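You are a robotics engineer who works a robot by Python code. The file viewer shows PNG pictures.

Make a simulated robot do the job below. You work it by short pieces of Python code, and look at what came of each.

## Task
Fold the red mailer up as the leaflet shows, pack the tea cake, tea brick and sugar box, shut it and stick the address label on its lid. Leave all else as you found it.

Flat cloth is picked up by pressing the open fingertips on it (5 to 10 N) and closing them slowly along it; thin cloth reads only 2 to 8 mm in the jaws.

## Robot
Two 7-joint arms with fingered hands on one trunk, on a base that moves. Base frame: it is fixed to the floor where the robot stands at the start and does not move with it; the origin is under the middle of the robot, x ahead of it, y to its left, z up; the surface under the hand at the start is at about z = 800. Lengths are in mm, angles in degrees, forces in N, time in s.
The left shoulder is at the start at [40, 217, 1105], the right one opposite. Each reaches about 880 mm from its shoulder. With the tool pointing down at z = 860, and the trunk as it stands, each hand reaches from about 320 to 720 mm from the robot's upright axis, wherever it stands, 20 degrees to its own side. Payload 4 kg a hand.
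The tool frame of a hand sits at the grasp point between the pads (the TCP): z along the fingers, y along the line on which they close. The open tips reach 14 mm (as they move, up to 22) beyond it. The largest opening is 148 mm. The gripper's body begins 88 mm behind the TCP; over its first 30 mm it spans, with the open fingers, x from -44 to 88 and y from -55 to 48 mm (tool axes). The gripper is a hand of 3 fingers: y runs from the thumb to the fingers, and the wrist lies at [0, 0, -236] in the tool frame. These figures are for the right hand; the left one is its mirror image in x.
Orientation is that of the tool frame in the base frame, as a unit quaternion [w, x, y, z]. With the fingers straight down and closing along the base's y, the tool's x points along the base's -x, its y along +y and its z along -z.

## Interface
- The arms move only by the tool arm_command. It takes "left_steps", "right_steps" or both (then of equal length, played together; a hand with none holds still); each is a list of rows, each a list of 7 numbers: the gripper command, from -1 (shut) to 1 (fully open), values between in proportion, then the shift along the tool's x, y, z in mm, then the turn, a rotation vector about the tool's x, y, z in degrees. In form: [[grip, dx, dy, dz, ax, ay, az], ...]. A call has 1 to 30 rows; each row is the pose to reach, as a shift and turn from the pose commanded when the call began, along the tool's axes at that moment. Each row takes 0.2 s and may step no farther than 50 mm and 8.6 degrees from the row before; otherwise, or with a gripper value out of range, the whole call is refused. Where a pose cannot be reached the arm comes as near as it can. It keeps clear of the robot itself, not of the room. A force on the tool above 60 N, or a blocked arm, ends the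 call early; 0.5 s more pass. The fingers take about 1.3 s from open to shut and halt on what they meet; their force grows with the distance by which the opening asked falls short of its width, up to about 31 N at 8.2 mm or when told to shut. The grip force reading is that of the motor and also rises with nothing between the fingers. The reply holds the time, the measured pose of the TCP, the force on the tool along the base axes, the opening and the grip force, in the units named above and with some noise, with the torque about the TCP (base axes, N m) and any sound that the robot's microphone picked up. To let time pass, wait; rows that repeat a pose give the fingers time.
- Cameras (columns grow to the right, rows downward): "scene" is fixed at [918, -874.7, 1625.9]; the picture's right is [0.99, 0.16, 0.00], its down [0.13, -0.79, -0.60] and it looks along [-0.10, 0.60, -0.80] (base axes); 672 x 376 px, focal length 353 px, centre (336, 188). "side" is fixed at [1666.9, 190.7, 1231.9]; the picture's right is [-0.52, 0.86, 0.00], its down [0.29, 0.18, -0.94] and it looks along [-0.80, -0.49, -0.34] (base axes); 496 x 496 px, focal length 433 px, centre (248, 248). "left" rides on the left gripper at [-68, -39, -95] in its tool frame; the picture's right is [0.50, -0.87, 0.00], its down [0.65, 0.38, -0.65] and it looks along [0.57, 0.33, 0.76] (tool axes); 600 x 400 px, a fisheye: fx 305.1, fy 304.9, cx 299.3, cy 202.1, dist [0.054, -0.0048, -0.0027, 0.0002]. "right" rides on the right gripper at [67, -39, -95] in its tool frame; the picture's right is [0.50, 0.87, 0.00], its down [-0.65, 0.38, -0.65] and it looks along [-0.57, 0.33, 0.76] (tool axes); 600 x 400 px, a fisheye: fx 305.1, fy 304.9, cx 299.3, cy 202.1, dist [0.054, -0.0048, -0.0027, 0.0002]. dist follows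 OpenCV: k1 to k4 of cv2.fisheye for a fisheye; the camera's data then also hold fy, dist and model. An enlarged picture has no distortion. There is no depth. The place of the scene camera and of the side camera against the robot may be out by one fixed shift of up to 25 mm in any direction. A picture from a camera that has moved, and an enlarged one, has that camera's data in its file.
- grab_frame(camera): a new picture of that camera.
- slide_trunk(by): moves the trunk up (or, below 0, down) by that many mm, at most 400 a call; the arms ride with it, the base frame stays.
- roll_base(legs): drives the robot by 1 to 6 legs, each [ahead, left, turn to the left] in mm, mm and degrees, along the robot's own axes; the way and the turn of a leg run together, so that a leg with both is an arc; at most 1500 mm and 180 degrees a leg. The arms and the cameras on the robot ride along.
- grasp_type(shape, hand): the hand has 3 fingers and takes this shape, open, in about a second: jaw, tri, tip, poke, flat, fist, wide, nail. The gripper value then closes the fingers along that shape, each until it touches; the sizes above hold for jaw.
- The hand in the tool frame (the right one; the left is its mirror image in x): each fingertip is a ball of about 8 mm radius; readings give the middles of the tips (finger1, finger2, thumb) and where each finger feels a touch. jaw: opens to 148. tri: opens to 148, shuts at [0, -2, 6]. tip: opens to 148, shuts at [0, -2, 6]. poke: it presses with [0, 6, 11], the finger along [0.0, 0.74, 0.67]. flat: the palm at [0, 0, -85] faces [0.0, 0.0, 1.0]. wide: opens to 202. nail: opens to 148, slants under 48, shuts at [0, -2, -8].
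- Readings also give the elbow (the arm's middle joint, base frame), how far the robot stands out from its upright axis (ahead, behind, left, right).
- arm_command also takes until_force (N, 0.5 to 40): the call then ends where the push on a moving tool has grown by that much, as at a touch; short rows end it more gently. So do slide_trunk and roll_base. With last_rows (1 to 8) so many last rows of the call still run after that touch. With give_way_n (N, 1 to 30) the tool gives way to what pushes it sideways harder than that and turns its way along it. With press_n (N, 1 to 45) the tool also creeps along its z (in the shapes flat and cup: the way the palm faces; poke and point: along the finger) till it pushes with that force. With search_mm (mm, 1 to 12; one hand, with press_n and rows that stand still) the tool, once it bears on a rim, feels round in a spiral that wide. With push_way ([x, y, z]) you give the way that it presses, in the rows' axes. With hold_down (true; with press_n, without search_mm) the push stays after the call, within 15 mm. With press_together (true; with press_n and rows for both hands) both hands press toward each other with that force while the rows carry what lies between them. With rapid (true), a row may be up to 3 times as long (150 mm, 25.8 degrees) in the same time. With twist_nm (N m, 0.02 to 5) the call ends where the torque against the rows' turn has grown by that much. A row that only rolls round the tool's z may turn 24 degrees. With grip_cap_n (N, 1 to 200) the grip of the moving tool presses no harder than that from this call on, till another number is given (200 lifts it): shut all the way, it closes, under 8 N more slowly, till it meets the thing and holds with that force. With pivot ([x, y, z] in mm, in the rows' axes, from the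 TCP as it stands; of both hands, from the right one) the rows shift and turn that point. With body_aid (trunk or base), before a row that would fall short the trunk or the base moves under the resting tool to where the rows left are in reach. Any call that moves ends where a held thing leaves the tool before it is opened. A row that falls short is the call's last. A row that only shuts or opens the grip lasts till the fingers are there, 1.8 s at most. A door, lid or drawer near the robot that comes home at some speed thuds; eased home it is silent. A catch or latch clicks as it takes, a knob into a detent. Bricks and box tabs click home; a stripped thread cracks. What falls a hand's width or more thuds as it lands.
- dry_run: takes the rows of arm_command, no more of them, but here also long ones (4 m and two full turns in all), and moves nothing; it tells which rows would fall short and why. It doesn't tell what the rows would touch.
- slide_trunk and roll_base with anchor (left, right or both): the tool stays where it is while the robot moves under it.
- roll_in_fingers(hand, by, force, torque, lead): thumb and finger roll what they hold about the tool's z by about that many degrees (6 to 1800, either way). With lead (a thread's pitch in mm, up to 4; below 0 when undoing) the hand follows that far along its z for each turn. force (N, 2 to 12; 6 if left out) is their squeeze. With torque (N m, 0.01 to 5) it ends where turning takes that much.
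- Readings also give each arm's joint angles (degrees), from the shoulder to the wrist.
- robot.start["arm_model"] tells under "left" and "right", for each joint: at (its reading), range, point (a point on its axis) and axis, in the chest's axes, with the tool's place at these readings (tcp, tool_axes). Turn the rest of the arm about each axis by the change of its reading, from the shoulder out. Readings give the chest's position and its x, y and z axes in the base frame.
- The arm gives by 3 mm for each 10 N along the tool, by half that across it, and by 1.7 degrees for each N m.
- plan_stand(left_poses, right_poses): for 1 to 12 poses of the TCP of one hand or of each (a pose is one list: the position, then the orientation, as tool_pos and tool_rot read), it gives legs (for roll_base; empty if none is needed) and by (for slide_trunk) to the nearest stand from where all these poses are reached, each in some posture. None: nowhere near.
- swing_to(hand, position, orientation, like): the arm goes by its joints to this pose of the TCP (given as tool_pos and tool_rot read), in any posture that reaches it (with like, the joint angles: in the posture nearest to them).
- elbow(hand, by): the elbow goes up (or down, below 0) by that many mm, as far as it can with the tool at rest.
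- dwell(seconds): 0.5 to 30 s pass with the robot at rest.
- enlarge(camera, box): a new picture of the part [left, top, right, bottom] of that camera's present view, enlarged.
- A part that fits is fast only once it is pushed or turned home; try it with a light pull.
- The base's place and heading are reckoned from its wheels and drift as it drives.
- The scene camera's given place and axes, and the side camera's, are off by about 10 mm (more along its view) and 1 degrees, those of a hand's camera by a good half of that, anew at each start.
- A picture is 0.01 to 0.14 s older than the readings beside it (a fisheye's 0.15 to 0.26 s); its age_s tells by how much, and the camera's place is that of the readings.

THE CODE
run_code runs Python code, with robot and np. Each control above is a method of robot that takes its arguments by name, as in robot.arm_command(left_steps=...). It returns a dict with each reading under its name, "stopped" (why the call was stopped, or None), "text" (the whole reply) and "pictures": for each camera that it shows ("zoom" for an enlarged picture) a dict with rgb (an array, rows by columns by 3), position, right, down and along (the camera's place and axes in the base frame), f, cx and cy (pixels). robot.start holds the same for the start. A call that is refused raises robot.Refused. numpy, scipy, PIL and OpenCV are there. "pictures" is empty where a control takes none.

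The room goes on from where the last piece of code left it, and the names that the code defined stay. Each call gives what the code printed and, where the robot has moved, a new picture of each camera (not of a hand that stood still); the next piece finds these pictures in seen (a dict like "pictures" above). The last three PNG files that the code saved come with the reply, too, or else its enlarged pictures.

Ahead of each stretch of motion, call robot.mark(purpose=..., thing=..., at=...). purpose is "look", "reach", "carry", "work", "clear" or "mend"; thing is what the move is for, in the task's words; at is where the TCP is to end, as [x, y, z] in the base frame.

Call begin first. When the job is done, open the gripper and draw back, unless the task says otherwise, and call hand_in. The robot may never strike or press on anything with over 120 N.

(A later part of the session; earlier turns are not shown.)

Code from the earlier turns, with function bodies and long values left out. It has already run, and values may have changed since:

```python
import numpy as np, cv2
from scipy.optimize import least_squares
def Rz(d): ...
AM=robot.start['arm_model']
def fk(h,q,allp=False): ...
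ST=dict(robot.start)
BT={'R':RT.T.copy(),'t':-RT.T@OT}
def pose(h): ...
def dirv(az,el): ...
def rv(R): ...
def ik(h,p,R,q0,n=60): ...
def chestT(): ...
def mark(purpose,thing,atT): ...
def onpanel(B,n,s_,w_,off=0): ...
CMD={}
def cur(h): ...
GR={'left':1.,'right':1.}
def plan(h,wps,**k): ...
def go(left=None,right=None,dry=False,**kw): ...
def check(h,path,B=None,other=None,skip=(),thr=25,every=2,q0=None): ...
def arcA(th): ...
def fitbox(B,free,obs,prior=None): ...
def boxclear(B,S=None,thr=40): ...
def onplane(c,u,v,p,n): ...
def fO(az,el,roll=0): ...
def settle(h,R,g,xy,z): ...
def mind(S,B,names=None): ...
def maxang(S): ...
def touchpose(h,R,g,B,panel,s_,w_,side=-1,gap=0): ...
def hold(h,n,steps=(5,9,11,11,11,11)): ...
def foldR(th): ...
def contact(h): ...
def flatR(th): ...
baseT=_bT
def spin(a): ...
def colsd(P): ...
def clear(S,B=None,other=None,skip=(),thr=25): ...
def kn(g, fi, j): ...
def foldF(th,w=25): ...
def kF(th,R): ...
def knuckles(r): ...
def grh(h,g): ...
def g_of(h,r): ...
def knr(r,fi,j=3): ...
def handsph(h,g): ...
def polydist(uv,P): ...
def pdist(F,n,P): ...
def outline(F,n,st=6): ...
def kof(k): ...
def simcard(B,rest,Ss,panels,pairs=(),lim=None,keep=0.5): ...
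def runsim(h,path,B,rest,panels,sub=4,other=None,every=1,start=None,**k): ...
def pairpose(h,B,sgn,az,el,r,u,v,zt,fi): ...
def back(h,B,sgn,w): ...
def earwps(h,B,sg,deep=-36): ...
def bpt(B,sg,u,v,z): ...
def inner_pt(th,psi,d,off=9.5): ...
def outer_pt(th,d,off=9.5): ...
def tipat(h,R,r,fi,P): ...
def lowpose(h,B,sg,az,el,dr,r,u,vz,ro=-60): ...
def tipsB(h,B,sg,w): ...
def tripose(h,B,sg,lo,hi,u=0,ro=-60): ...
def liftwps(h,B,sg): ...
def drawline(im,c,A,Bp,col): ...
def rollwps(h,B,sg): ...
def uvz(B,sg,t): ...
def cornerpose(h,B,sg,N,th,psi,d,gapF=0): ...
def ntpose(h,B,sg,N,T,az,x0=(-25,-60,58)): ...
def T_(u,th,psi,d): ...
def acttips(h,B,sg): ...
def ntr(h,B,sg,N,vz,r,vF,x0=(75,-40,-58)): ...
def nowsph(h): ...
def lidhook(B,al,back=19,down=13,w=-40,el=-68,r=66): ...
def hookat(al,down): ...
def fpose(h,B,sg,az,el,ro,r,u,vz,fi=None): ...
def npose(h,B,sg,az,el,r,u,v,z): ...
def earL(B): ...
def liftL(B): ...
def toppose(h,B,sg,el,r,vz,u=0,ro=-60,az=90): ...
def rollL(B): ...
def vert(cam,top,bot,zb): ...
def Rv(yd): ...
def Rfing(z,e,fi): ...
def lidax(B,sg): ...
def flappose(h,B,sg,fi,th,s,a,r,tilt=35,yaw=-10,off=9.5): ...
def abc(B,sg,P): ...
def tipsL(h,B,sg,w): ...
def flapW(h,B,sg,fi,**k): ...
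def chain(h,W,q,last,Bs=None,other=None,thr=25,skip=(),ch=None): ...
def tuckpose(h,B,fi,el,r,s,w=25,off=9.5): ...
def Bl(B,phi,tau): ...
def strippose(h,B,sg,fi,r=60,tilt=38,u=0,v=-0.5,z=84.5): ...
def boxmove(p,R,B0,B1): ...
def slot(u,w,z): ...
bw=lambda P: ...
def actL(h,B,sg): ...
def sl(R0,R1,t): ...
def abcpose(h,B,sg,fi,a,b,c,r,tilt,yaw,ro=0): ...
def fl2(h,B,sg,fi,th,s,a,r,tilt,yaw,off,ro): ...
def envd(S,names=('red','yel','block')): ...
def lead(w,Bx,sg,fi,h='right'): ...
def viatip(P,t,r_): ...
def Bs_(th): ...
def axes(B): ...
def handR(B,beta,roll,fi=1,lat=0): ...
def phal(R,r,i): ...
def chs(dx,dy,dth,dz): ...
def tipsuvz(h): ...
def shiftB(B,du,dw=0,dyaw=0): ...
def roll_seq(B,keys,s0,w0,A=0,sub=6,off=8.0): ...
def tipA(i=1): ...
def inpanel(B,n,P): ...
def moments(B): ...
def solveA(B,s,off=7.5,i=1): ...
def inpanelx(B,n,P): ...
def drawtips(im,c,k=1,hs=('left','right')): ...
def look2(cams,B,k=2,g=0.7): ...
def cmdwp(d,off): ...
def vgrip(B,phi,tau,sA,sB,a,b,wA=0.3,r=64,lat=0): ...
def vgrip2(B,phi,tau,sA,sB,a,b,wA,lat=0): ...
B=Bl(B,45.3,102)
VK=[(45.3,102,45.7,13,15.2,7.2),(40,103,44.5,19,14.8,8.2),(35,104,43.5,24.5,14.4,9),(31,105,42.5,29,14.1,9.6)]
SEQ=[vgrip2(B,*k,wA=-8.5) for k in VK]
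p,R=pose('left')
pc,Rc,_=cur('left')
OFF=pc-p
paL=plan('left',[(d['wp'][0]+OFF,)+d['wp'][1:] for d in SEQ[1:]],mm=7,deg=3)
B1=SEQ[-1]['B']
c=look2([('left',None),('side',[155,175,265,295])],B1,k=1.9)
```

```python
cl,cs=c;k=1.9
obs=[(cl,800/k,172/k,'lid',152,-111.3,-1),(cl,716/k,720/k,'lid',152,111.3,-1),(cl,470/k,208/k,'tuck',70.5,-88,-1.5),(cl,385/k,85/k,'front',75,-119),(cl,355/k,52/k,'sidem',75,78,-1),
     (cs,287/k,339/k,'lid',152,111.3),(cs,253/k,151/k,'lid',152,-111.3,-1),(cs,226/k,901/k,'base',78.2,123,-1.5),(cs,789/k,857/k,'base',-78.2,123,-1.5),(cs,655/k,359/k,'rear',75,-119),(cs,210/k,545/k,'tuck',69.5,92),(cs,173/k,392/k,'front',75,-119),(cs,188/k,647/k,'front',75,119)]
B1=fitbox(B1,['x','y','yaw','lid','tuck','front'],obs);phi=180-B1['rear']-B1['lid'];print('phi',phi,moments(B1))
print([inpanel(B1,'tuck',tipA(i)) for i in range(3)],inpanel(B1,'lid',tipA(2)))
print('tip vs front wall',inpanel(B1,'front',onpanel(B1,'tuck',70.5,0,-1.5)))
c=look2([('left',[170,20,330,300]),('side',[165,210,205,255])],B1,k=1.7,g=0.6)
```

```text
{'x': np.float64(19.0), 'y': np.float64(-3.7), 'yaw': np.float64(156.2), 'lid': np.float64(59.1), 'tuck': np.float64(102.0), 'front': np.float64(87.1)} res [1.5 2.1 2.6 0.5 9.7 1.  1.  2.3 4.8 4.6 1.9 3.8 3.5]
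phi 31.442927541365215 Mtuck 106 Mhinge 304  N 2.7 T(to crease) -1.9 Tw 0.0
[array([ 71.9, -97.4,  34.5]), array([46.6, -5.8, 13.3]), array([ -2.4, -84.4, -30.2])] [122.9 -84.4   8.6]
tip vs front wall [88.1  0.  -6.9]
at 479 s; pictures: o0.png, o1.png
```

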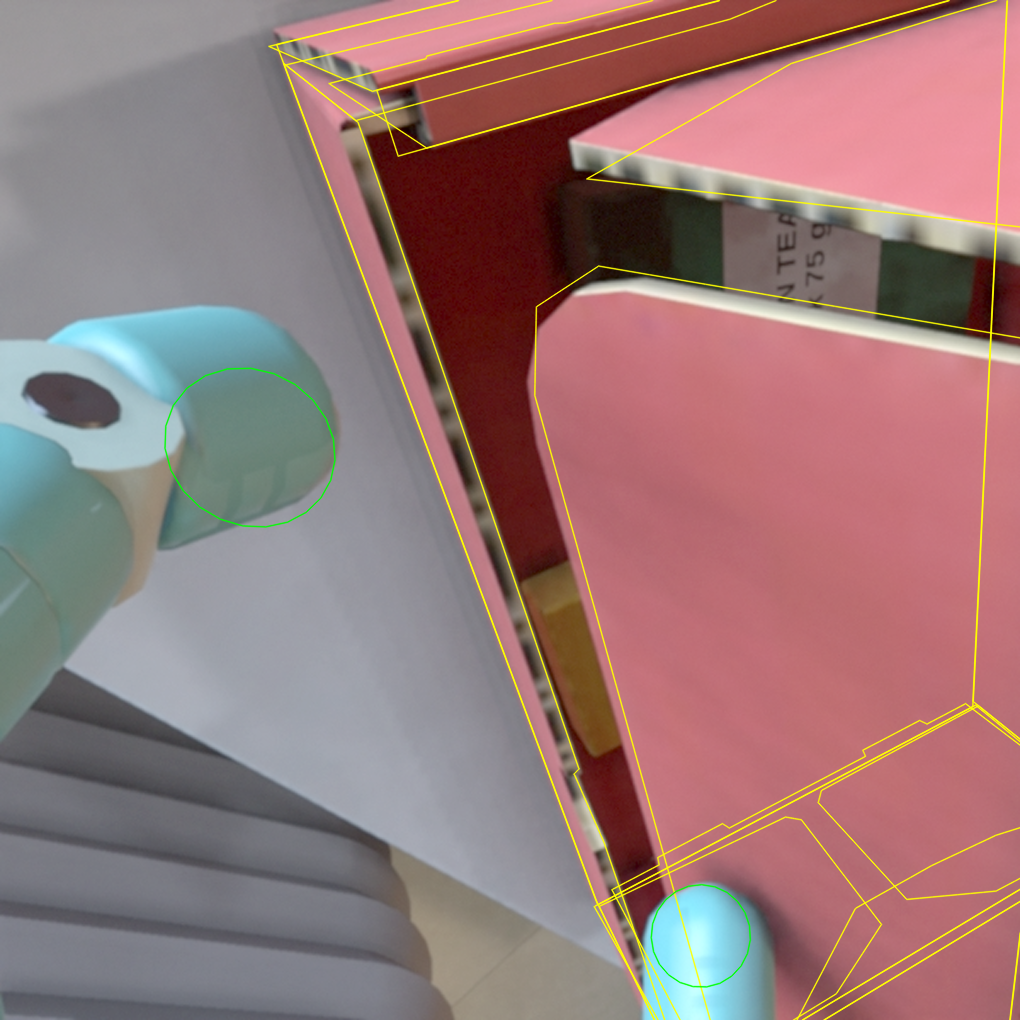

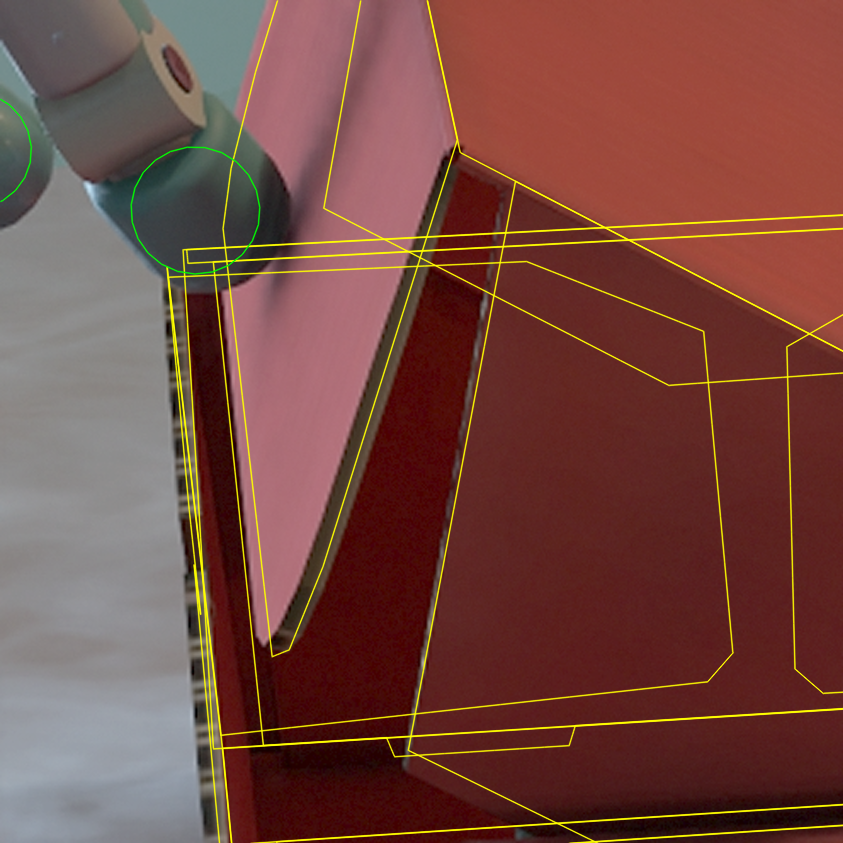

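```python
B=B1;U,W,Z=axes(B)
VK=[(31.44,102,46.6,29.1,13.3,8.6),(28,103.5,46,32.5,13.1,9.1),(25,103.5,45.5,35.5,13,9.5),(22,102.5,45,38,12.8,9.9)]
SEQ=[vgrip2(B,*k,wA=-5.8) for k in VK];print([d['k'].round(1) for d in SEQ])
p,R=pose('left');pc,Rc,_=cur('left');print((SEQ[0]['wp'][0]-p).round(1),rv(R.T@SEQ[0]['wp'][1]).round(1),(pc-p).round(1))
OFF=pc-p
for d in SEQ:print(inpanel(d['B'],'front',onpanel(d['B'],'tuck',70.5,0,-1.5)),bw(d['wp'][0]+d['wp'][1]@np.array(ST['left_fingertips'][1])).round(1))
paL=plan('left',[(d['wp'][0]+OFF,)+d['wp'][1:] for d in SEQ[1:]],mm=6,deg=3);print(len(paL))
mark('work','lid of the mailer',paL[-1][0])
r=go(left=paL,until_force=4)
B1=SEQ[-1]['B'];print(moments(B1),[inpanel(B1,'tuck',tipA(i)) for i in range(3)],inpanel(B1,'lid',tipA(2)),ST['left_fingertips'],BT['R']@np.array(ST['right_wrist_force']))
c=look2([('left',None),('side',[155,185,265,295])],B1,k=1.9)
```

```text
[array([ 31.4, 102. ,  62.4,  38.9]), array([ 28. , 103.5,  60.5,  39.7]), array([ 25. , 103.5,  59.7,  40.8]), array([ 22. , 102.5,  59. ,  42.1])]
[-0.3  0.   0.9] [-0.9 -1.6 -0. ] [-0.  -0.1 -0.3]
[88.1 -0.  -6.9] [-78.9  -5.8 114.8]
[78.2  0.  -7.7] [-79.6  -5.8 105.1]
[70.2  0.  -7.3] [-80.7  -5.8  97.2]
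[62.4 -0.  -6.1] [-82.1  -5.8  89.7]
5
t=480.1 stopped: None [] {'left_touch': [None, [55.0, 28.2, 14.4], [-1.7, -52.8, 10.1]], 'right_touch': [None, [-82.1, 47.4, 3.4], None]}
  left p [-22.2  83.9 903.5] z [ 47. -21. -86.] F [-2.3  0.7  2.4] M [-0.07, 0.01, -0.11] w 99.2 gf 1.3 q [ 100.   35. -124.  130. -153.   59.   78.] elb [-210.  370. 1237.]
Mtuck 76 Mhinge 278  N 2.8 T(to crease) -2.0 Tw -0.3 [array([  63. , -100. ,   33.3]), array([45.4, -6.6, 12.4]), array([ -1.1, -81.5, -40.3])] [112.9 -81.5   9.8] [[-47.5, 28.2, 6.1], [49.8, 30.9, 6.5], [0.1, -59.0, 5.6]] [ 2.9 -1.3  0.1]
at 480 s; pictures: scene, left, side, o0.png, o1.png
```

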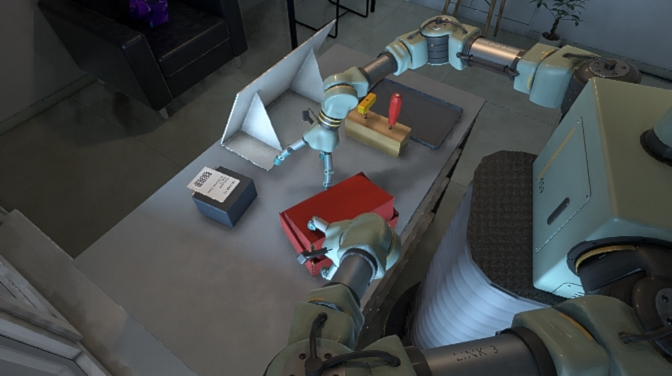

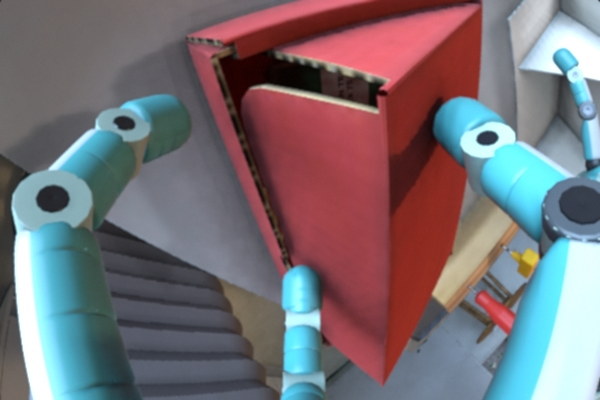

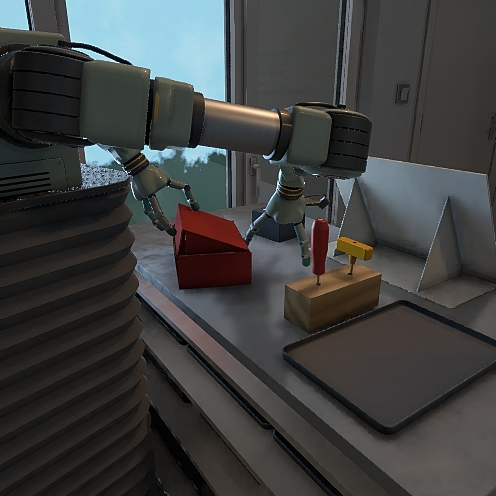

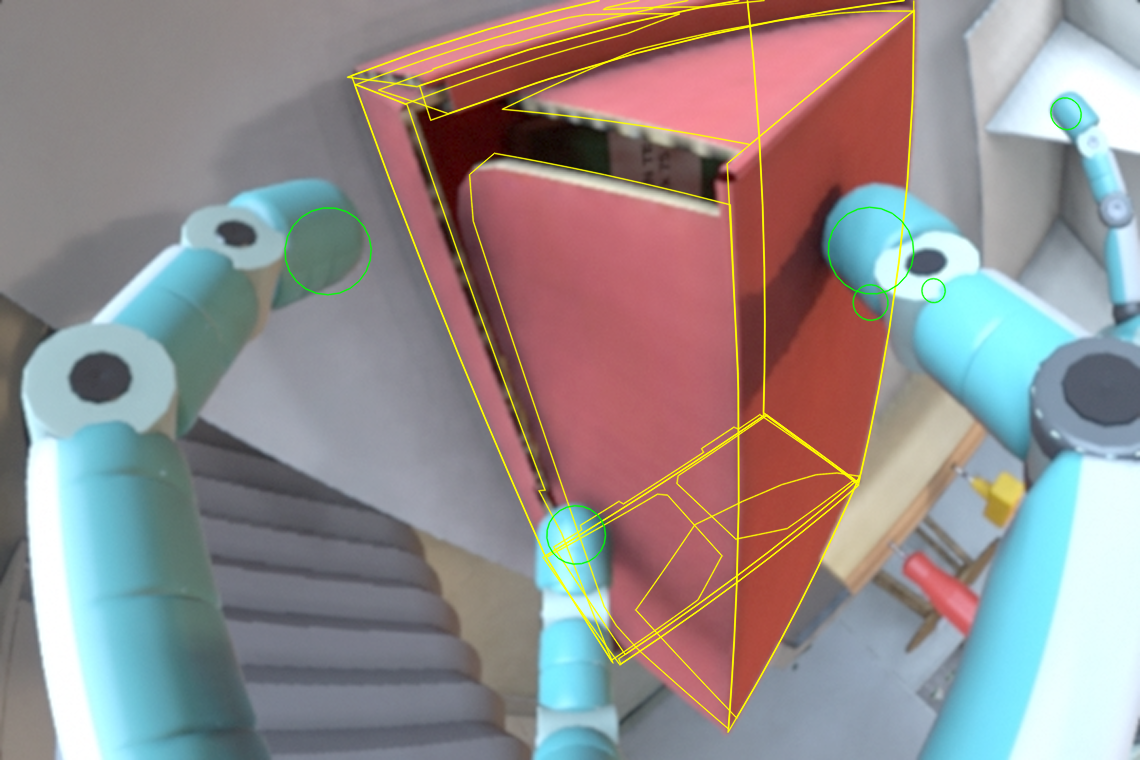

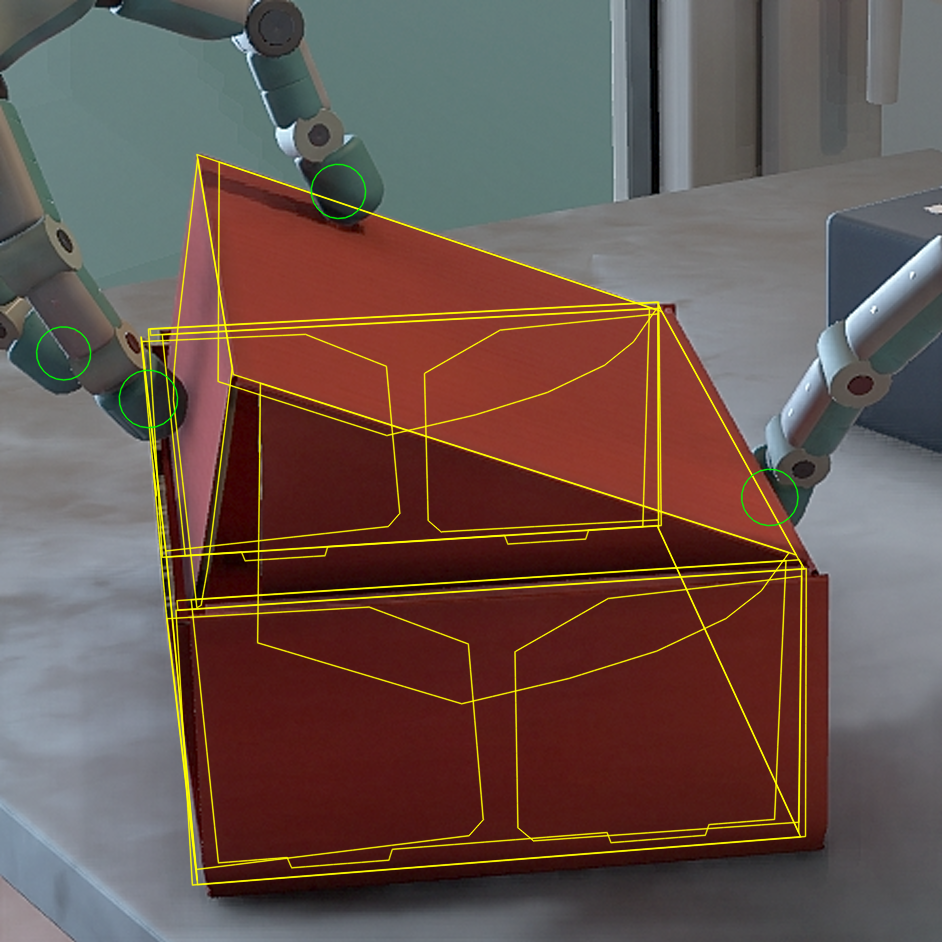

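```python
B=shiftB(B1,2);U,W,Z=axes(B)
tA,tB=np.array(ST['left_fingertips'][1]),np.array(ST['left_fingertips'][2])
print(inpanel(B,'lid',tipA(2)),bw(tipA(1)).round(1))
sB,wB,b0=inpanel(B,'lid',tipA(2))
for lat in(10,-10):
    R=handR(B,80,42,1,lat);print(lat,(np.array([U,W,Z])@(R@(tA-tB))).round(1),(np.array([U,W,Z])@R[:,2]).round(2))
```

```text
[114.7 -81.5   9. ] [-83.8  -6.6  89.2]
10 [-71.2  74.1  -0.2] [ 0.2  0.2 -1. ]
-10 [-66.7  73.8 -25.9] [ 0.2 -0.2 -1. ]
at 480 s; pictures: none, as the robot has not moved
```

```python
def lidwp(B,phi,beta,rho,lat,sB,wB,b):
    tau=phi+90-np.degrees(np.arcsin((78.2+0.5-152*np.cos(np.radians(phi))+78.2-3)/70.5))
    bb=Bl(B,phi,tau);R=handR(bb,beta,rho,1,lat);P=onpanel(bb,'lid',sB,wB,-b)
    return dict(wp=(P-R@tB,R,GR['left']),B=bb,k=np.array([phi,tau,beta]))
LK=[(22,59,42,0,114.7,9),(21,63,43,0,115.3,9.2),(18,68,44,2.5,116,9.8),(14,72,44,5.5,116.5,10.3),(9,77,44,9,117,10.8),(4,81,44,12,117.5,11.2),(0,83,44,13,118,11.5)]
SEQ=[lidwp(B,*k[:5],wB,k[5]) for k in LK]
p,R=pose('left');pc,Rc,_=cur('left');print((SEQ[0]['wp'][0]-p).round(1),rv(R.T@SEQ[0]['wp'][1]).round(1),(pc-p).round(1))
q=np.array(ST['left_joint angles']);last=cur('left');SR=nowsph('right')
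for d in SEQ:
    print(d['k'].round(),[bw(d['wp'][0]+d['wp'][1]@np.array(t)).round() for t in ST['left_fingertips']],end='');q,last=chain('left',[d['wp']],q,last,d['B'],SR,14)
```

```text
[-0.1 -0.1  0.2] [-0.2 -0.2 -0.1] [-1.3 -0.4  0.5]
[ 22. 101.  59.] [array([-108., -100.,   76.]), array([-84.,  -6.,  89.]), array([-24., -81., 126.])]  [-22.  84. 904.] [ 100.   34. -124.  129. -152.   58.   78.] elb [-205.  369. 1236.] e0 lid/tipT:3 tuck/tip1:4 front/tip1:10
[ 21. 101.  63.] [array([-112., -102.,   80.]), array([-89.,  -8.,  92.]), array([-25., -81., 125.])]  [-25.  86. 906.] [ 103.   32. -125.  127. -144.   57.   74.] elb [-199.  360. 1253.] e0 lid/tipT:3 tuck/tip1:9 front/tip1:13
[ 18. 100.  68.] [array([-118., -103.,   83.]), array([-97.,  -9.,  95.]), array([-28., -81., 120.])]  [-29.  89. 906.] [ 105.   31. -126.  124. -130.   53.   66.] elb [-198.  355. 1268.] e0 lid/tipT:3
[14. 99. 72.] [array([-123., -103.,   81.]), array([-103.,   -9.,   96.]), array([-32., -81., 113.])]  [-33.  91. 904.] [ 106.   31. -127.  121. -119.   50.   57.] elb [-198.  354. 1273.] e0 lid/tipT:3
[ 9. 96. 77.] [array([-129., -103.,   78.]), array([-108.,  -10.,   98.]), array([-35., -81., 104.])]  [-37.  93. 901.] [ 106.   30. -128.  116. -105.   49.   45.] elb [-195.  350. 1274.] e0 lid/tipT:3
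[ 4. 92. 81.] [array([-133., -103.,   74.]), array([-112.,  -10.,   97.]), array([-38., -81.,  94.])]  [-39.  95. 896.] [ 105.   30. -127.  112.  -95.   51.   35.] elb [-192.  348. 1268.] e0 lid/tipT:2
[ 0. 88. 83.] [array([-135., -103.,   69.]), array([-113.,  -11.,   93.]), array([-39., -81.,  86.])]  [-40.  96. 890.] [ 104.   29. -127.  110.  -92.   53.   32.] elb [-189.  346. 1263.] e0 lid/tipT:2
at 480 s; pictures: none, as the robot has not moved
```

```python
LK=[(21,63,43,0,115.3,9.2),(18,68,44,2,116,9.8),(14,72,44,4,116.5,10.3),(9,76,44,6.5,117,10.8),(4,79,44,8.5,117.5,11.2),(-1,80,44,9,118,11.3)]
SEQ=[lidwp(B,*k[:5],wB,k[5]) for k in LK]
OFF=(pc-p)*[1,1,0]
paL=plan('left',[(d['wp'][0]+OFF,)+d['wp'][1:] for d in SEQ],mm=5,deg=2.2);print(len(paL))
mark('work','lid of the mailer',paL[-1][0])
r=go(left=paL,until_force=6)
B1=Bl(B,0,89);print(moments(B1),tipsuvz('left'),ST['left_fingertips'],BT['R']@np.array(ST['right_wrist_force']))
c=look2([('left',None),('side',[155,185,265,295]),('scene',[260,150,420,290])],B1,k=1.7)
```

```text
14
t=481.7 stopped: stopped in row 6 (left hand): the held thing left the tool; the commanded pose is now the measured one [] {'right_touch': [None, [-83.1, 49.3, 2.4], None]}
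  left p [-25.   87.1 906.3] z [ 39. -19. -90.] F [ 0.1 -0.5 -0.2] M [-0.01, 0.02, 0.0] w 109.2 gf 0.0 q [ 104.   33. -125.  127. -140.   56.   71.] elb [-203.  361. 1256.]
Mtuck 19 Mhinge -11  N -0.3 T(to crease) 0.2 Tw -0.5 [array([-118. , -108.6,   78.5]), array([-90.8,  -3.6,  94.7]), array([-19.5, -83.9, 125.6])] [[-54.9, 32.3, 6.0], [54.7, 31.8, 5.3], [-0.3, -65.4, 6.5]] [ 1.1 -0.8 -0.7]
at 482 s; pictures: scene, left, side, o0.png, o1.png, o2.png
```

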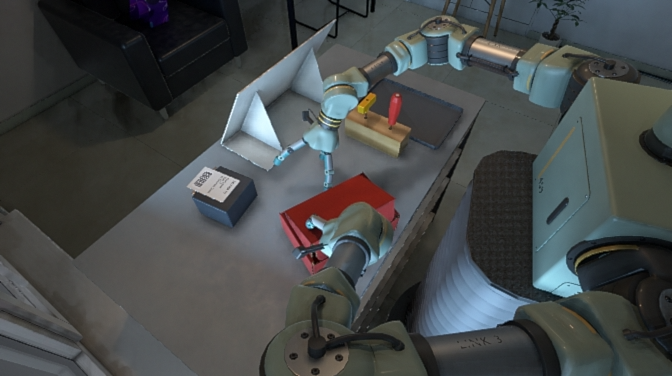

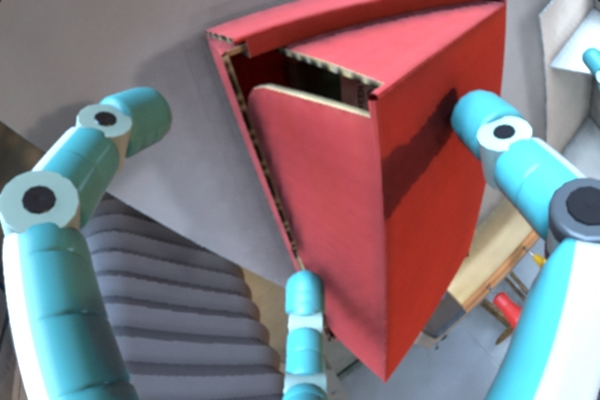

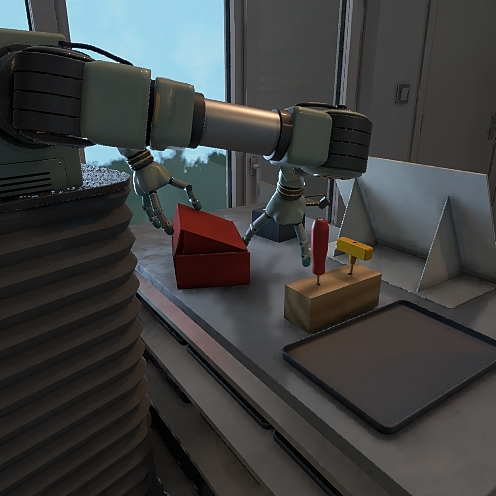

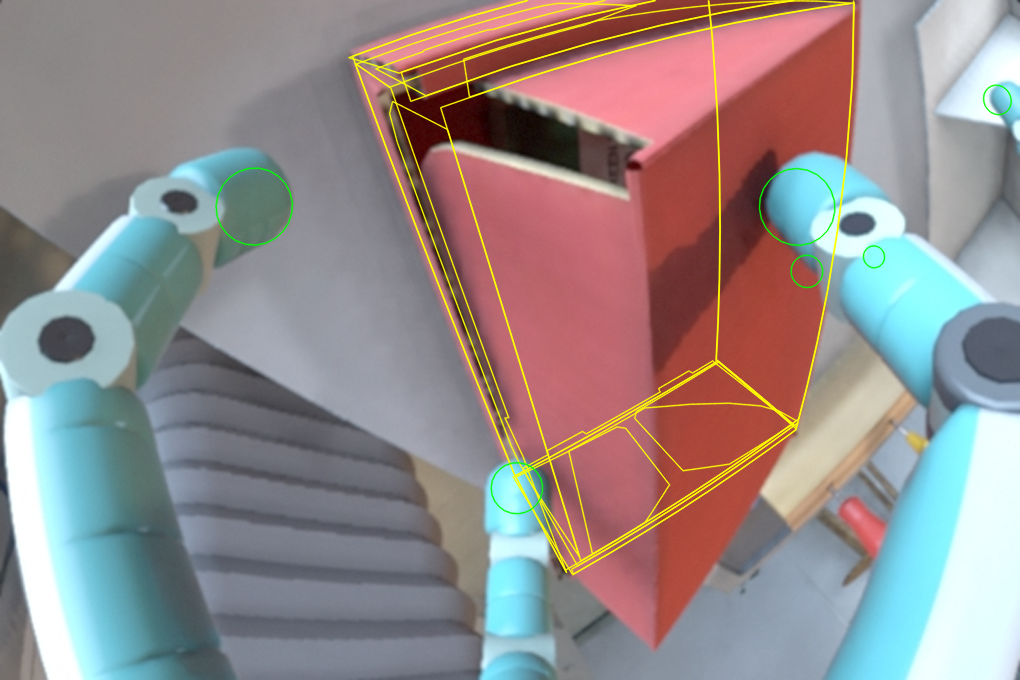

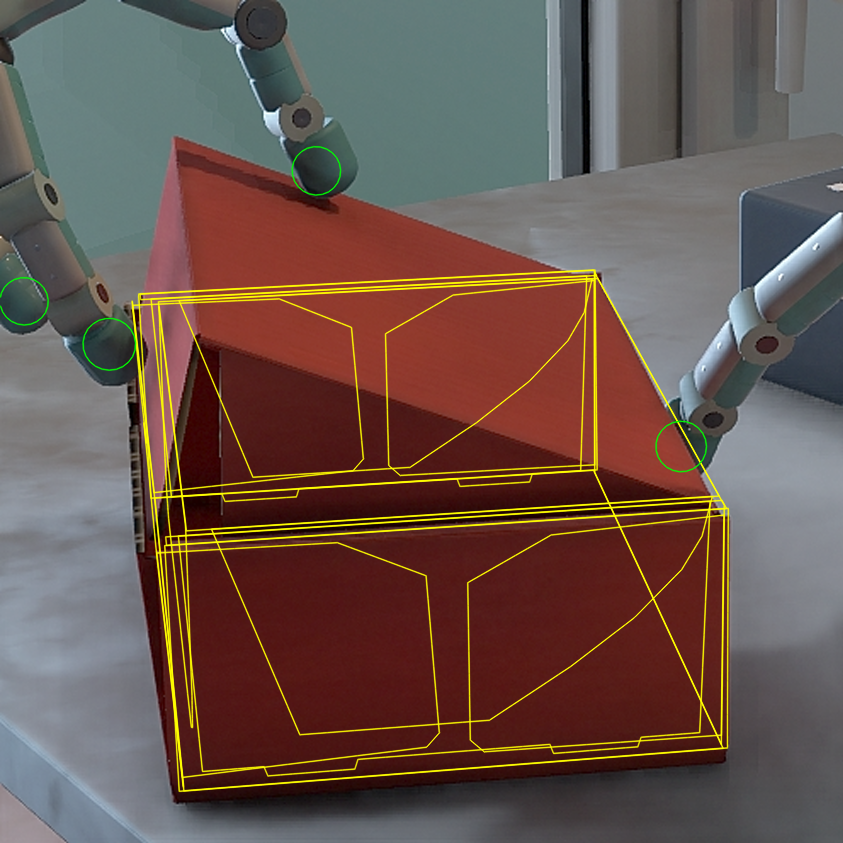

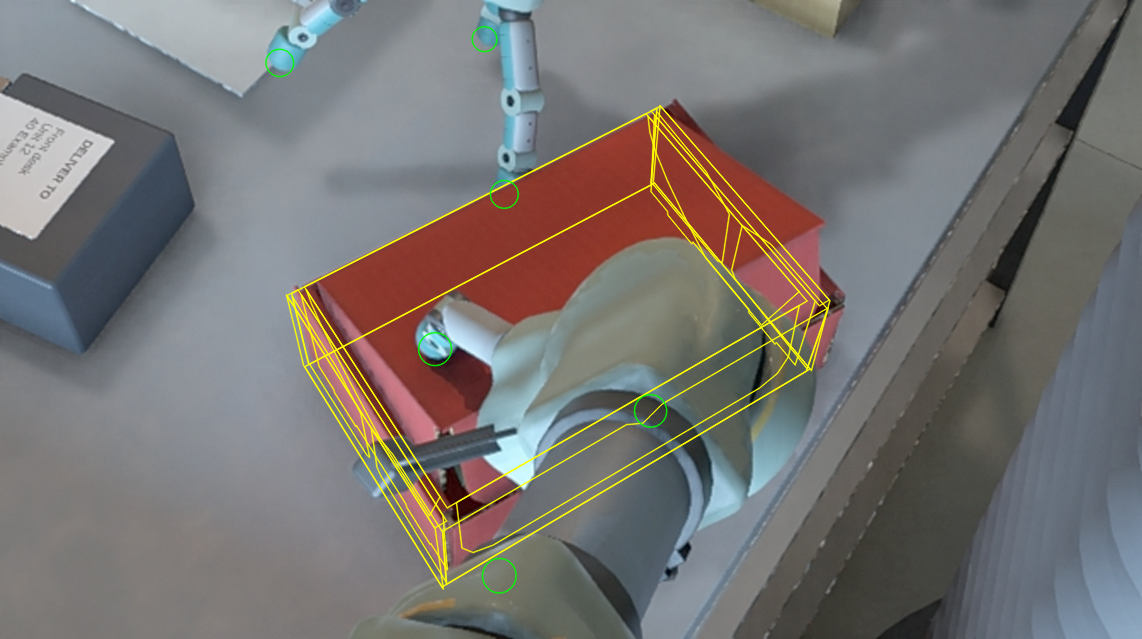

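```python
def chest_at(x,y,hd,z=1197):
    cp,cR=chestT();b=baseT();d=Rz(hd-b[2]);return np.array([x,y,z])+d@np.array([cp[0]-b[0],cp[1]-b[1],0]),d@cR
def bestik(h,p,R,ch,n=14,seed=0):
    rs=np.random.RandomState(seed);cp,cR=ch;rg=np.array(AM[h]['range']);out=[]
    seeds=[np.array(AM[h]['at'],float)]+[np.array([rs.uniform(30,120),rs.uniform(0,70),rs.uniform(-120,-40),rs.uniform(60,130),rs.uniform(-150,100),rs.uniform(-100,130),rs.uniform(-150,150)]) for i in range(n)]
    for s in seeds:
        q,e=ik(h,cR.T@(p-cp),cR.T@R,s,n=80)
        if e<1:
            P=fk(h,q,True)[2]@cR.T+cp;m=np.minimum(q-rg[:,0],rg[:,1]-q).min();out.append((m,q,P))
    return sorted(out,key=lambda x:-x[0])
def pinchR(az,pitch): 
    z=dirv(az,-pitch);return Rfing(z,[0,0,-1.],0)
print(AM['left']['at'],AM['right']['at'])
Lp=np.array([389,98.5,879.]);
for stand in[(815,120,180),(815,140,165),(830,60,180)]:
  ch=chest_at(*stand,z=1130)
  print('stand',stand)
  for h in('left','right'):
    for nm,p,R in[('pick',Lp,pinchR(188,0)),('place',np.array([299,266,905.]),pinchR(180,15)),('pin',np.array([210,266,885.]),Rv(180))]:
        o=bestik(h,p,R,ch,n=8)
        print('  ',h,nm,[(round(m),q.round().tolist(),P[3].round().tolist()) for m,q,P in o[:2]])
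```

```text
[116.47, 19.83, -96.15, 86.36, -104.31, 116.09, -62.49] [101.01, 51.73, -71.27, 122.03, -122.88, 139.97, 111.0]
stand (815, 120, 180)
   left pick [(22, [12.0, 8.0, -70.0, 122.0, -39.0, -103.0, -145.0], [688.0, -120.0, 775.0]), (22, [28.0, 12.0, -86.0, 122.0, -17.0, -131.0, -123.0], [604.0, -139.0, 809.0])]
   left place [(14, [57.0, -9.0, -90.0, 99.0, 32.0, -137.0, -104.0], [478.0, -7.0, 934.0]), (9, [81.0, -14.0, -114.0, 99.0, 138.0, 141.0, 3.0], [434.0, 22.0, 1066.0])]
   left pin []
   right pick [(19, [8.0, 10.0, -65.0, 125.0, -41.0, -79.0, -39.0], [713.0, 373.0, 772.0]), (19, [30.0, 15.0, -89.0, 125.0, -22.0, -111.0, -12.0], [595.0, 403.0, 819.0])]
   right place [(8, [75.0, 36.0, -113.0, 136.0, 32.0, -128.0, 32.0], [477.0, 531.0, 1040.0]), (8, [73.0, 37.0, -111.0, 136.0, 31.0, -127.0, 29.0], [482.0, 534.0, 1032.0])]
   right pin [(42, [85.0, 21.0, -82.0, 68.0, 122.0, -115.0, 84.0], [425.0, 444.0, 1106.0]), (27, [74.0, 18.0, -59.0, 68.0, 117.0, -137.0, 94.0], [429.0, 425.0, 1049.0])]
stand (815, 140, 165)
   left pick [(13, [8.0, 19.0, -65.0, 131.0, 64.0, 118.0, -36.0], [639.0, -130.0, 780.0]), (13, [17.0, 22.0, -76.0, 131.0, -23.0, -136.0, -123.0], [587.0, -134.0, 798.0])]
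   left place [(19, [26.0, -4.0, -55.0, 113.0, -11.0, -117.0, -150.0], [563.0, 35.0, 813.0]), (11, [48.0, 6.0, -79.0, 113.0, 35.0, -153.0, -100.0], [451.0, 8.0, 891.0])]
   left pin [(27, [82.0, 4.0, -71.0, 53.0, 115.0, -123.0, 103.0], [369.0, 39.0, 1086.0]), (25, [99.0, 3.0, -116.0, 53.0, -94.0, 91.0, -147.0], [371.0, 44.0, 1176.0])]
   right pick [(26, [35.0, 3.0, -95.0, 116.0, -21.0, -101.0, -14.0], [632.0, 406.0, 828.0]), (26, [39.0, 3.0, -99.0, 116.0, 95.0, 107.0, 104.0], [610.0, 408.0, 844.0])]
   right place [(19, [78.0, 18.0, -113.0, 125.0, 29.0, -114.0, 23.0], [521.0, 533.0, 1047.0]), (19, [82.0, 16.0, -117.0, 125.0, 31.0, -115.0, 28.0], [512.0, 526.0, 1066.0])]
   right pin [(15, [86.0, -8.0, -81.0, 37.0, 117.0, -113.0, 66.0], [467.0, 375.0, 1112.0]), (12, [80.0, -11.0, -57.0, 37.0, 100.0, -126.0, 70.0], [469.0, 363.0, 1084.0])]
stand (830, 60, 180)
   left pick [(25, [30.0, 2.0, -86.0, 112.0, -15.0, -131.0, -121.0], [605.0, -140.0, 814.0]), (25, [24.0, 2.0, -80.0, 112.0, 72.0, 119.0, -33.0], [639.0, -135.0, 797.0])]
   left place [(5, [61.0, -18.0, -93.0, 83.0, 32.0, -128.0, -104.0], [496.0, -12.0, 965.0]), (1, [78.0, -22.0, -110.0, 83.0, 144.0, 129.0, 5.0], [470.0, 6.0, 1050.0])]
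   left pin []
   right pick [(14, [11.0, 21.0, -64.0, 130.0, -35.0, -80.0, -34.0], [708.0, 382.0, 789.0]), (14, [10.0, 20.0, -63.0, 130.0, -36.0, -79.0, -35.0], [714.0, 379.0, 787.0])]
   right place [(9, [80.0, 47.0, -118.0, 135.0, 20.0, -110.0, 25.0], [527.0, 525.0, 1070.0]), (9, [80.0, 47.0, -118.0, 135.0, 20.0, -110.0, 25.0], [526.0, 525.0, 1071.0])]
   right pin [(42, [86.0, 26.0, -83.0, 63.0, 122.0, -114.0, 75.0], [449.0, 410.0, 1110.0]), (32, [76.0, 23.0, -61.0, 64.0, 116.0, -132.0, 82.0], [450.0, 397.0, 1063.0])]
at 482 s; pictures: none, as the robot has not moved
```

```python
cl,cs,cc=c;k=1.7
obs=[(cl,635/k,165/k,'lid',152,-111.3,-1),(cl,655/k,650/k,'lid',152,111.3,-1),(cl,382/k,97/k,'front',75,-119),
     (cs,198/k,335/k,'lid',152,111.3),(cs,176/k,138/k,'lid',152,-111.3,-1),(cs,175/k,802/k,'base',78.2,123,-1.5),(cs,724/k,762/k,'base',-78.2,123,-1.5),(cs,141/k,552/k,'front',75,119),(cs,130/k,306/k,'front',75,-119),
     (cc,823/k,221/k,'lid',152,111.3,-1),(cc,443/k,432/k,'lid',152,-111.3,-1),(cc,675/k,100/k,'sidep',75,-78),(cc,297/k,287/k,'sidem',75,-78)]
B1=fitbox(Bl(B,21,99),['x','y','yaw','lid','front'],obs);phi=180-B1['rear']-B1['lid'];print(phi)
B=B1;U,W,Z=axes(B);CMD.pop('left',None)
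RV=handR(B,90,60);rr=76;gP=g_of('left',rr)
print([ (np.array([U,W,Z])@(RV@knr(rr,i))).round() for i in range(3)])
def presswp(phi,b=12):
    P=onpanel(Bl(B,phi,95),'lid',134,0,-b);m=(knr(rr,0)+knr(rr,1))/2
    return (P-RV@m,RV,gP)
pL,RL=pose('left');print(bw(pL))
PW=[(slot(-62,-58,945),sl(RL,RV,0.4),g_of('left',68)),(slot(-25,-25,968),sl(RL,RV,0.85),g_of('left',74)),(presswp(phi)[0]+Z*10,RV,gP)]
paL=plan('left',PW,mm=22,deg=6);SR=nowsph('right');o=check('left',paL,B,SR,thr=22,every=1)
pR,RR,gR=cur('right')
RW=[(pR+U*22+Z*45,RR,g_of('right',80)),(np.array([150,-150,1020.]),sl(RR,Rv(250),0.5),g_of('right',45)),(np.array([20,-240,1115.]),Rv(250),g_of('right',20))]
print(np.degrees(np.arctan2(RR[1,1],RR[0,1])))
paR=plan('right',RW,mm=40);o=check('right',paR,B,nowsph('left'),thr=40,every=1)
```

```text
{'x': np.float64(16.8), 'y': np.float64(-9.2), 'yaw': np.float64(155.5), 'lid': np.float64(68.7), 'front': np.float64(86.4)} res [3.1 1.7 3.9 2.5 1.6 1.1 2.2 0.7 2.1 2.5 2.3 3.2 2.3]
21.81803191794812
[array([-38.,  66.,  -6.]), array([-38., -66.,  -6.]), array([76., -0., -6.])]
[-77.9 -70.3 104.8]
0 [-23.  84. 918.] [ 106.   30. -125.  124. -131.   54.   66.] elb [-195.  350. 1276.]  tuck/tip1:10 lid/tipT:12
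1 [-19.  76. 936.] [ 111.   27. -126.  121. -118.   54.   56.] elb [-186.  330. 1302.]  tuck/tip1:12 lid/tip1:15
2 [-14.  66. 948.] [ 113.   23. -125.  117. -107.   56.   47.] elb [-176.  308. 1319.]  lid/tip1:10 tuck/tip1:10
3 [ -7.  51. 959.] [ 114.   18. -124.  111.  -99.   59.   37.] elb [-164.  282. 1330.]  lid/tip1:11 tuck/tip1:11
4 [  1.  33. 967.] [ 114.   13. -123.  105.  -92.   63.   29.] elb [-151.  254. 1335.]  lid/tip2:15 tuck/tip2:15
5 [  7.  16. 967.] [ 114.    9. -123.  100.  -89.   67.   23.] elb [-140.  229. 1332.]  tuck/tip2:16 lid/tip2:16
6 [ 12.  -1. 959.] [ 112.    5. -122.   96.  -87.   69.   20.] elb [-129.  206. 1324.]  lid/tip2:14 tuck/tip2:16
7 [ 14.  -8. 953.] [ 112.    3. -123.   94.  -87.   70.   19.] elb [-125.  197. 1319.]  lid/tip2:12 tuck/tip2:16
-145.5355097893075
0 [186. -93. 880.] [  80.   37.  -94.   85. -113.   64.    9.] elb [   1. -417. 1147.]  lid/tip2:16 rear/tip2:16 table/tip1:37
1 [ 194. -101.  913.] [  84.   38.  -94.   84. -110.   68.    5.] elb [   3. -421. 1168.]  
2 [ 187. -113.  947.] [  90.   38.  -96.   85. -108.   75.   -2.] elb [   4. -423. 1196.]  
3 [ 173. -128.  981.] [  95.   39.  -97.   88. -106.   81.   -8.] elb [   1. -430. 1223.]  
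4 [ 156. -144. 1010.] [ 100.   40.  -99.   90. -105.   87.  -13.] elb [  -4. -437. 1248.]  
5 [ 139. -160. 1035.] [ 104.   42. -101.   93. -105.   92.  -17.] elb [ -11. -446. 1268.]  
6 [ 118. -177. 1057.] [ 109.   43. -102.   97. -104.   97.  -21.] elb [ -21. -458. 1287.]  
7 [  93. -194. 1077.] [ 113.   45. -103.  102. -104.  101.  -23.] elb [ -32. -471. 1303.]  
8 [  65. -213. 1095.] [ 117.   47. -104.  107. -104.  106.  -26.] elb [ -45. -485. 1317.]  
9 [  33. -232. 1110.] [ 121.   50. -105.  113. -103.  110.  -28.] elb [ -59. -500. 1329.]  
10 [  20. -240. 1115.] [ 123.   51. -105.  116. -103.  111.  -28.] elb [ -65. -506. 1333.]
at 482 s; pictures: none, as the robot has not moved
```

```python
PW=[(slot(-66,-60,949),sl(RL,RV,0.4),g_of('left',68)),(slot(-25,-25,971),sl(RL,RV,0.85),g_of('left',74)),(presswp(phi)[0]+Z*8,RV,gP)]
paL=plan('left',PW,mm=22,deg=6)
RW=[(pR+U*22+Z*45,RR,g_of('right',80)),(np.array([150,-150,1020.]),sl(RR,Rv(215),0.5),g_of('right',45)),(np.array([20,-240,1115.]),Rv(215),g_of('right',20))]
paR=plan('right',RW,mm=40)
mark('reach','lid of the mailer',PW[-1][0])
r=go(left=paL,right=paR);print(tipsuvz('left'))
c=look2([('left',None),('side',[155,185,265,295])],B,k=1.7)
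```

```text
t=484.8 stopped: None [] {}
  left p [ 12.9  -7.4 951.1] z [  -0.    1. -100.] F [0.4 0.7 0.1] M [-0.0, 0.03, -0.02] w 133.5 gf 0.0 q [ 111.    4. -122.   95.  -88.   71.   20.] elb [-128.  200. 1315.]
  right p [  19.5 -241.1 1115. ] z [  -0.   -0. -100.] F [ 0.6 -0.1  1.1] M [-0.01, 0.0, 0.0] w 23.5 gf 0.1 q [ 121.   51. -101.  117. -105.  115.    7.] elb [ -63. -506. 1325.]
[array([-41.7, -66.5, 144.1]), array([-42. ,  66.1, 142.9]), array([ 71.8,   0.1, 143. ])]
at 485 s; pictures: scene, right, left, side, o0.png, o1.png
```

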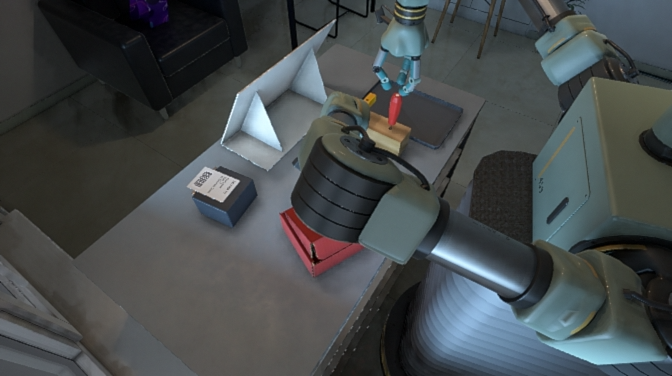

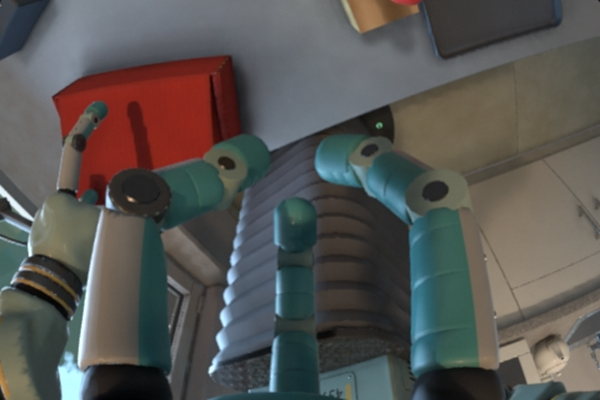

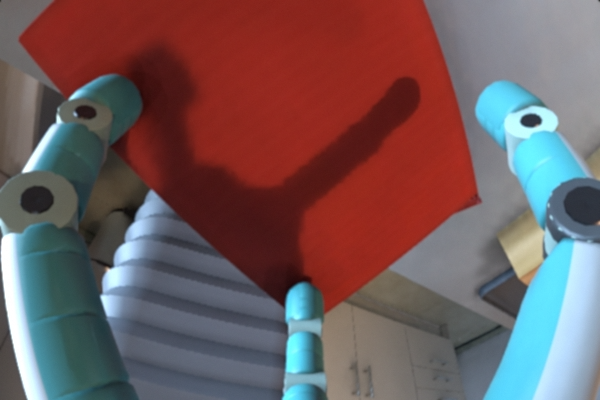

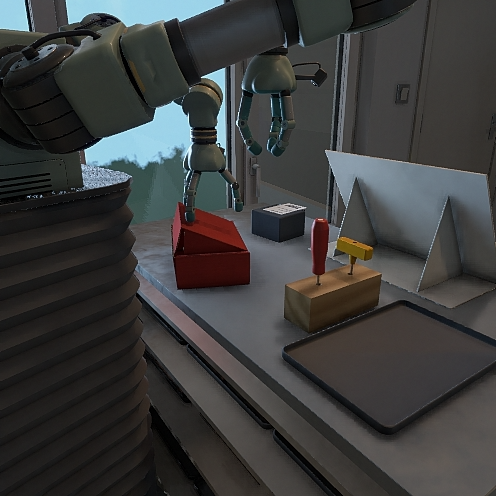

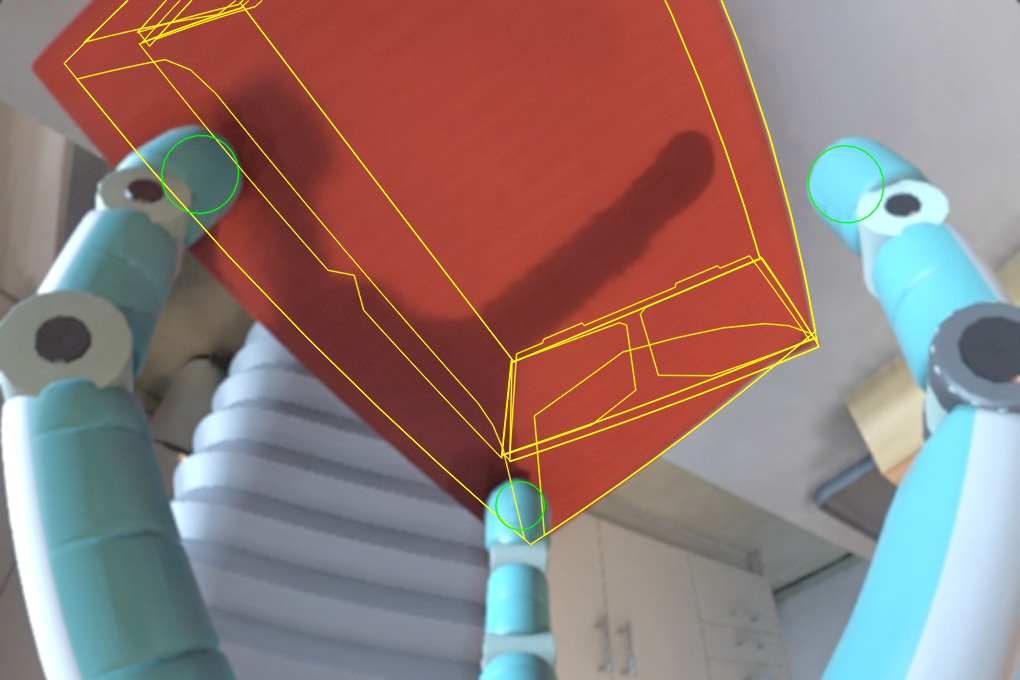

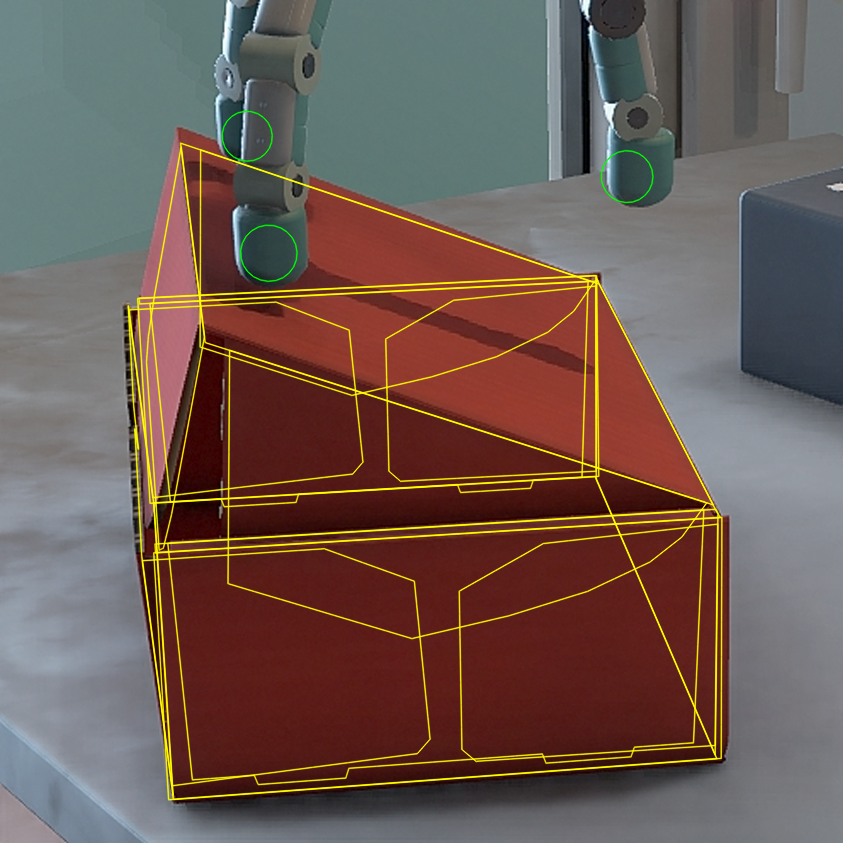

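```python
wps=[presswp(f) for f in(20,15,10,5,1,-2)]
paL=plan('left',wps,mm=4.5,deg=3);print(len(paL),[bw(w[0]).round() for w in wps])
mark('work','lid of the mailer',wps[-1][0])
r=go(left=paL,until_force=8);print(tipsuvz('left'))
B=Bl(B,0,89)
c=look2([('left',None),('side',[155,185,265,295]),('right',[30,30,270,190])],B,k=1.6)
```

```text
16 [array([ -5.,  -0., 138.]), array([ -9.,   0., 127.]), array([-13.,   0., 116.]), array([-16.,   0., 105.]), array([-17.,   0.,  95.]), array([-17.,   0.,  88.])]
t=488.3 stopped: None [] {'left_touch': [None, [69.8, 38.4, 13.3], [1.1, -80.1, 13.8]]}
  left p [  1.1  -1.6 891.3] z [   0.    0. -100.] F [-0.6  0.1  4.2] M [-0.16, -0.08, 0.06] w 134.4 gf 0.1 q [ 105.    4. -125.   97.  -94.   65.   26.] elb [-118.  206. 1281.]
[array([-54.9, -66.8,  83.8]), array([-56.1,  64.9,  83.5]), array([59. , -0.1, 85.1])]
at 488 s; pictures: scene, left, side, o0.png, o1.png, o2.png
```

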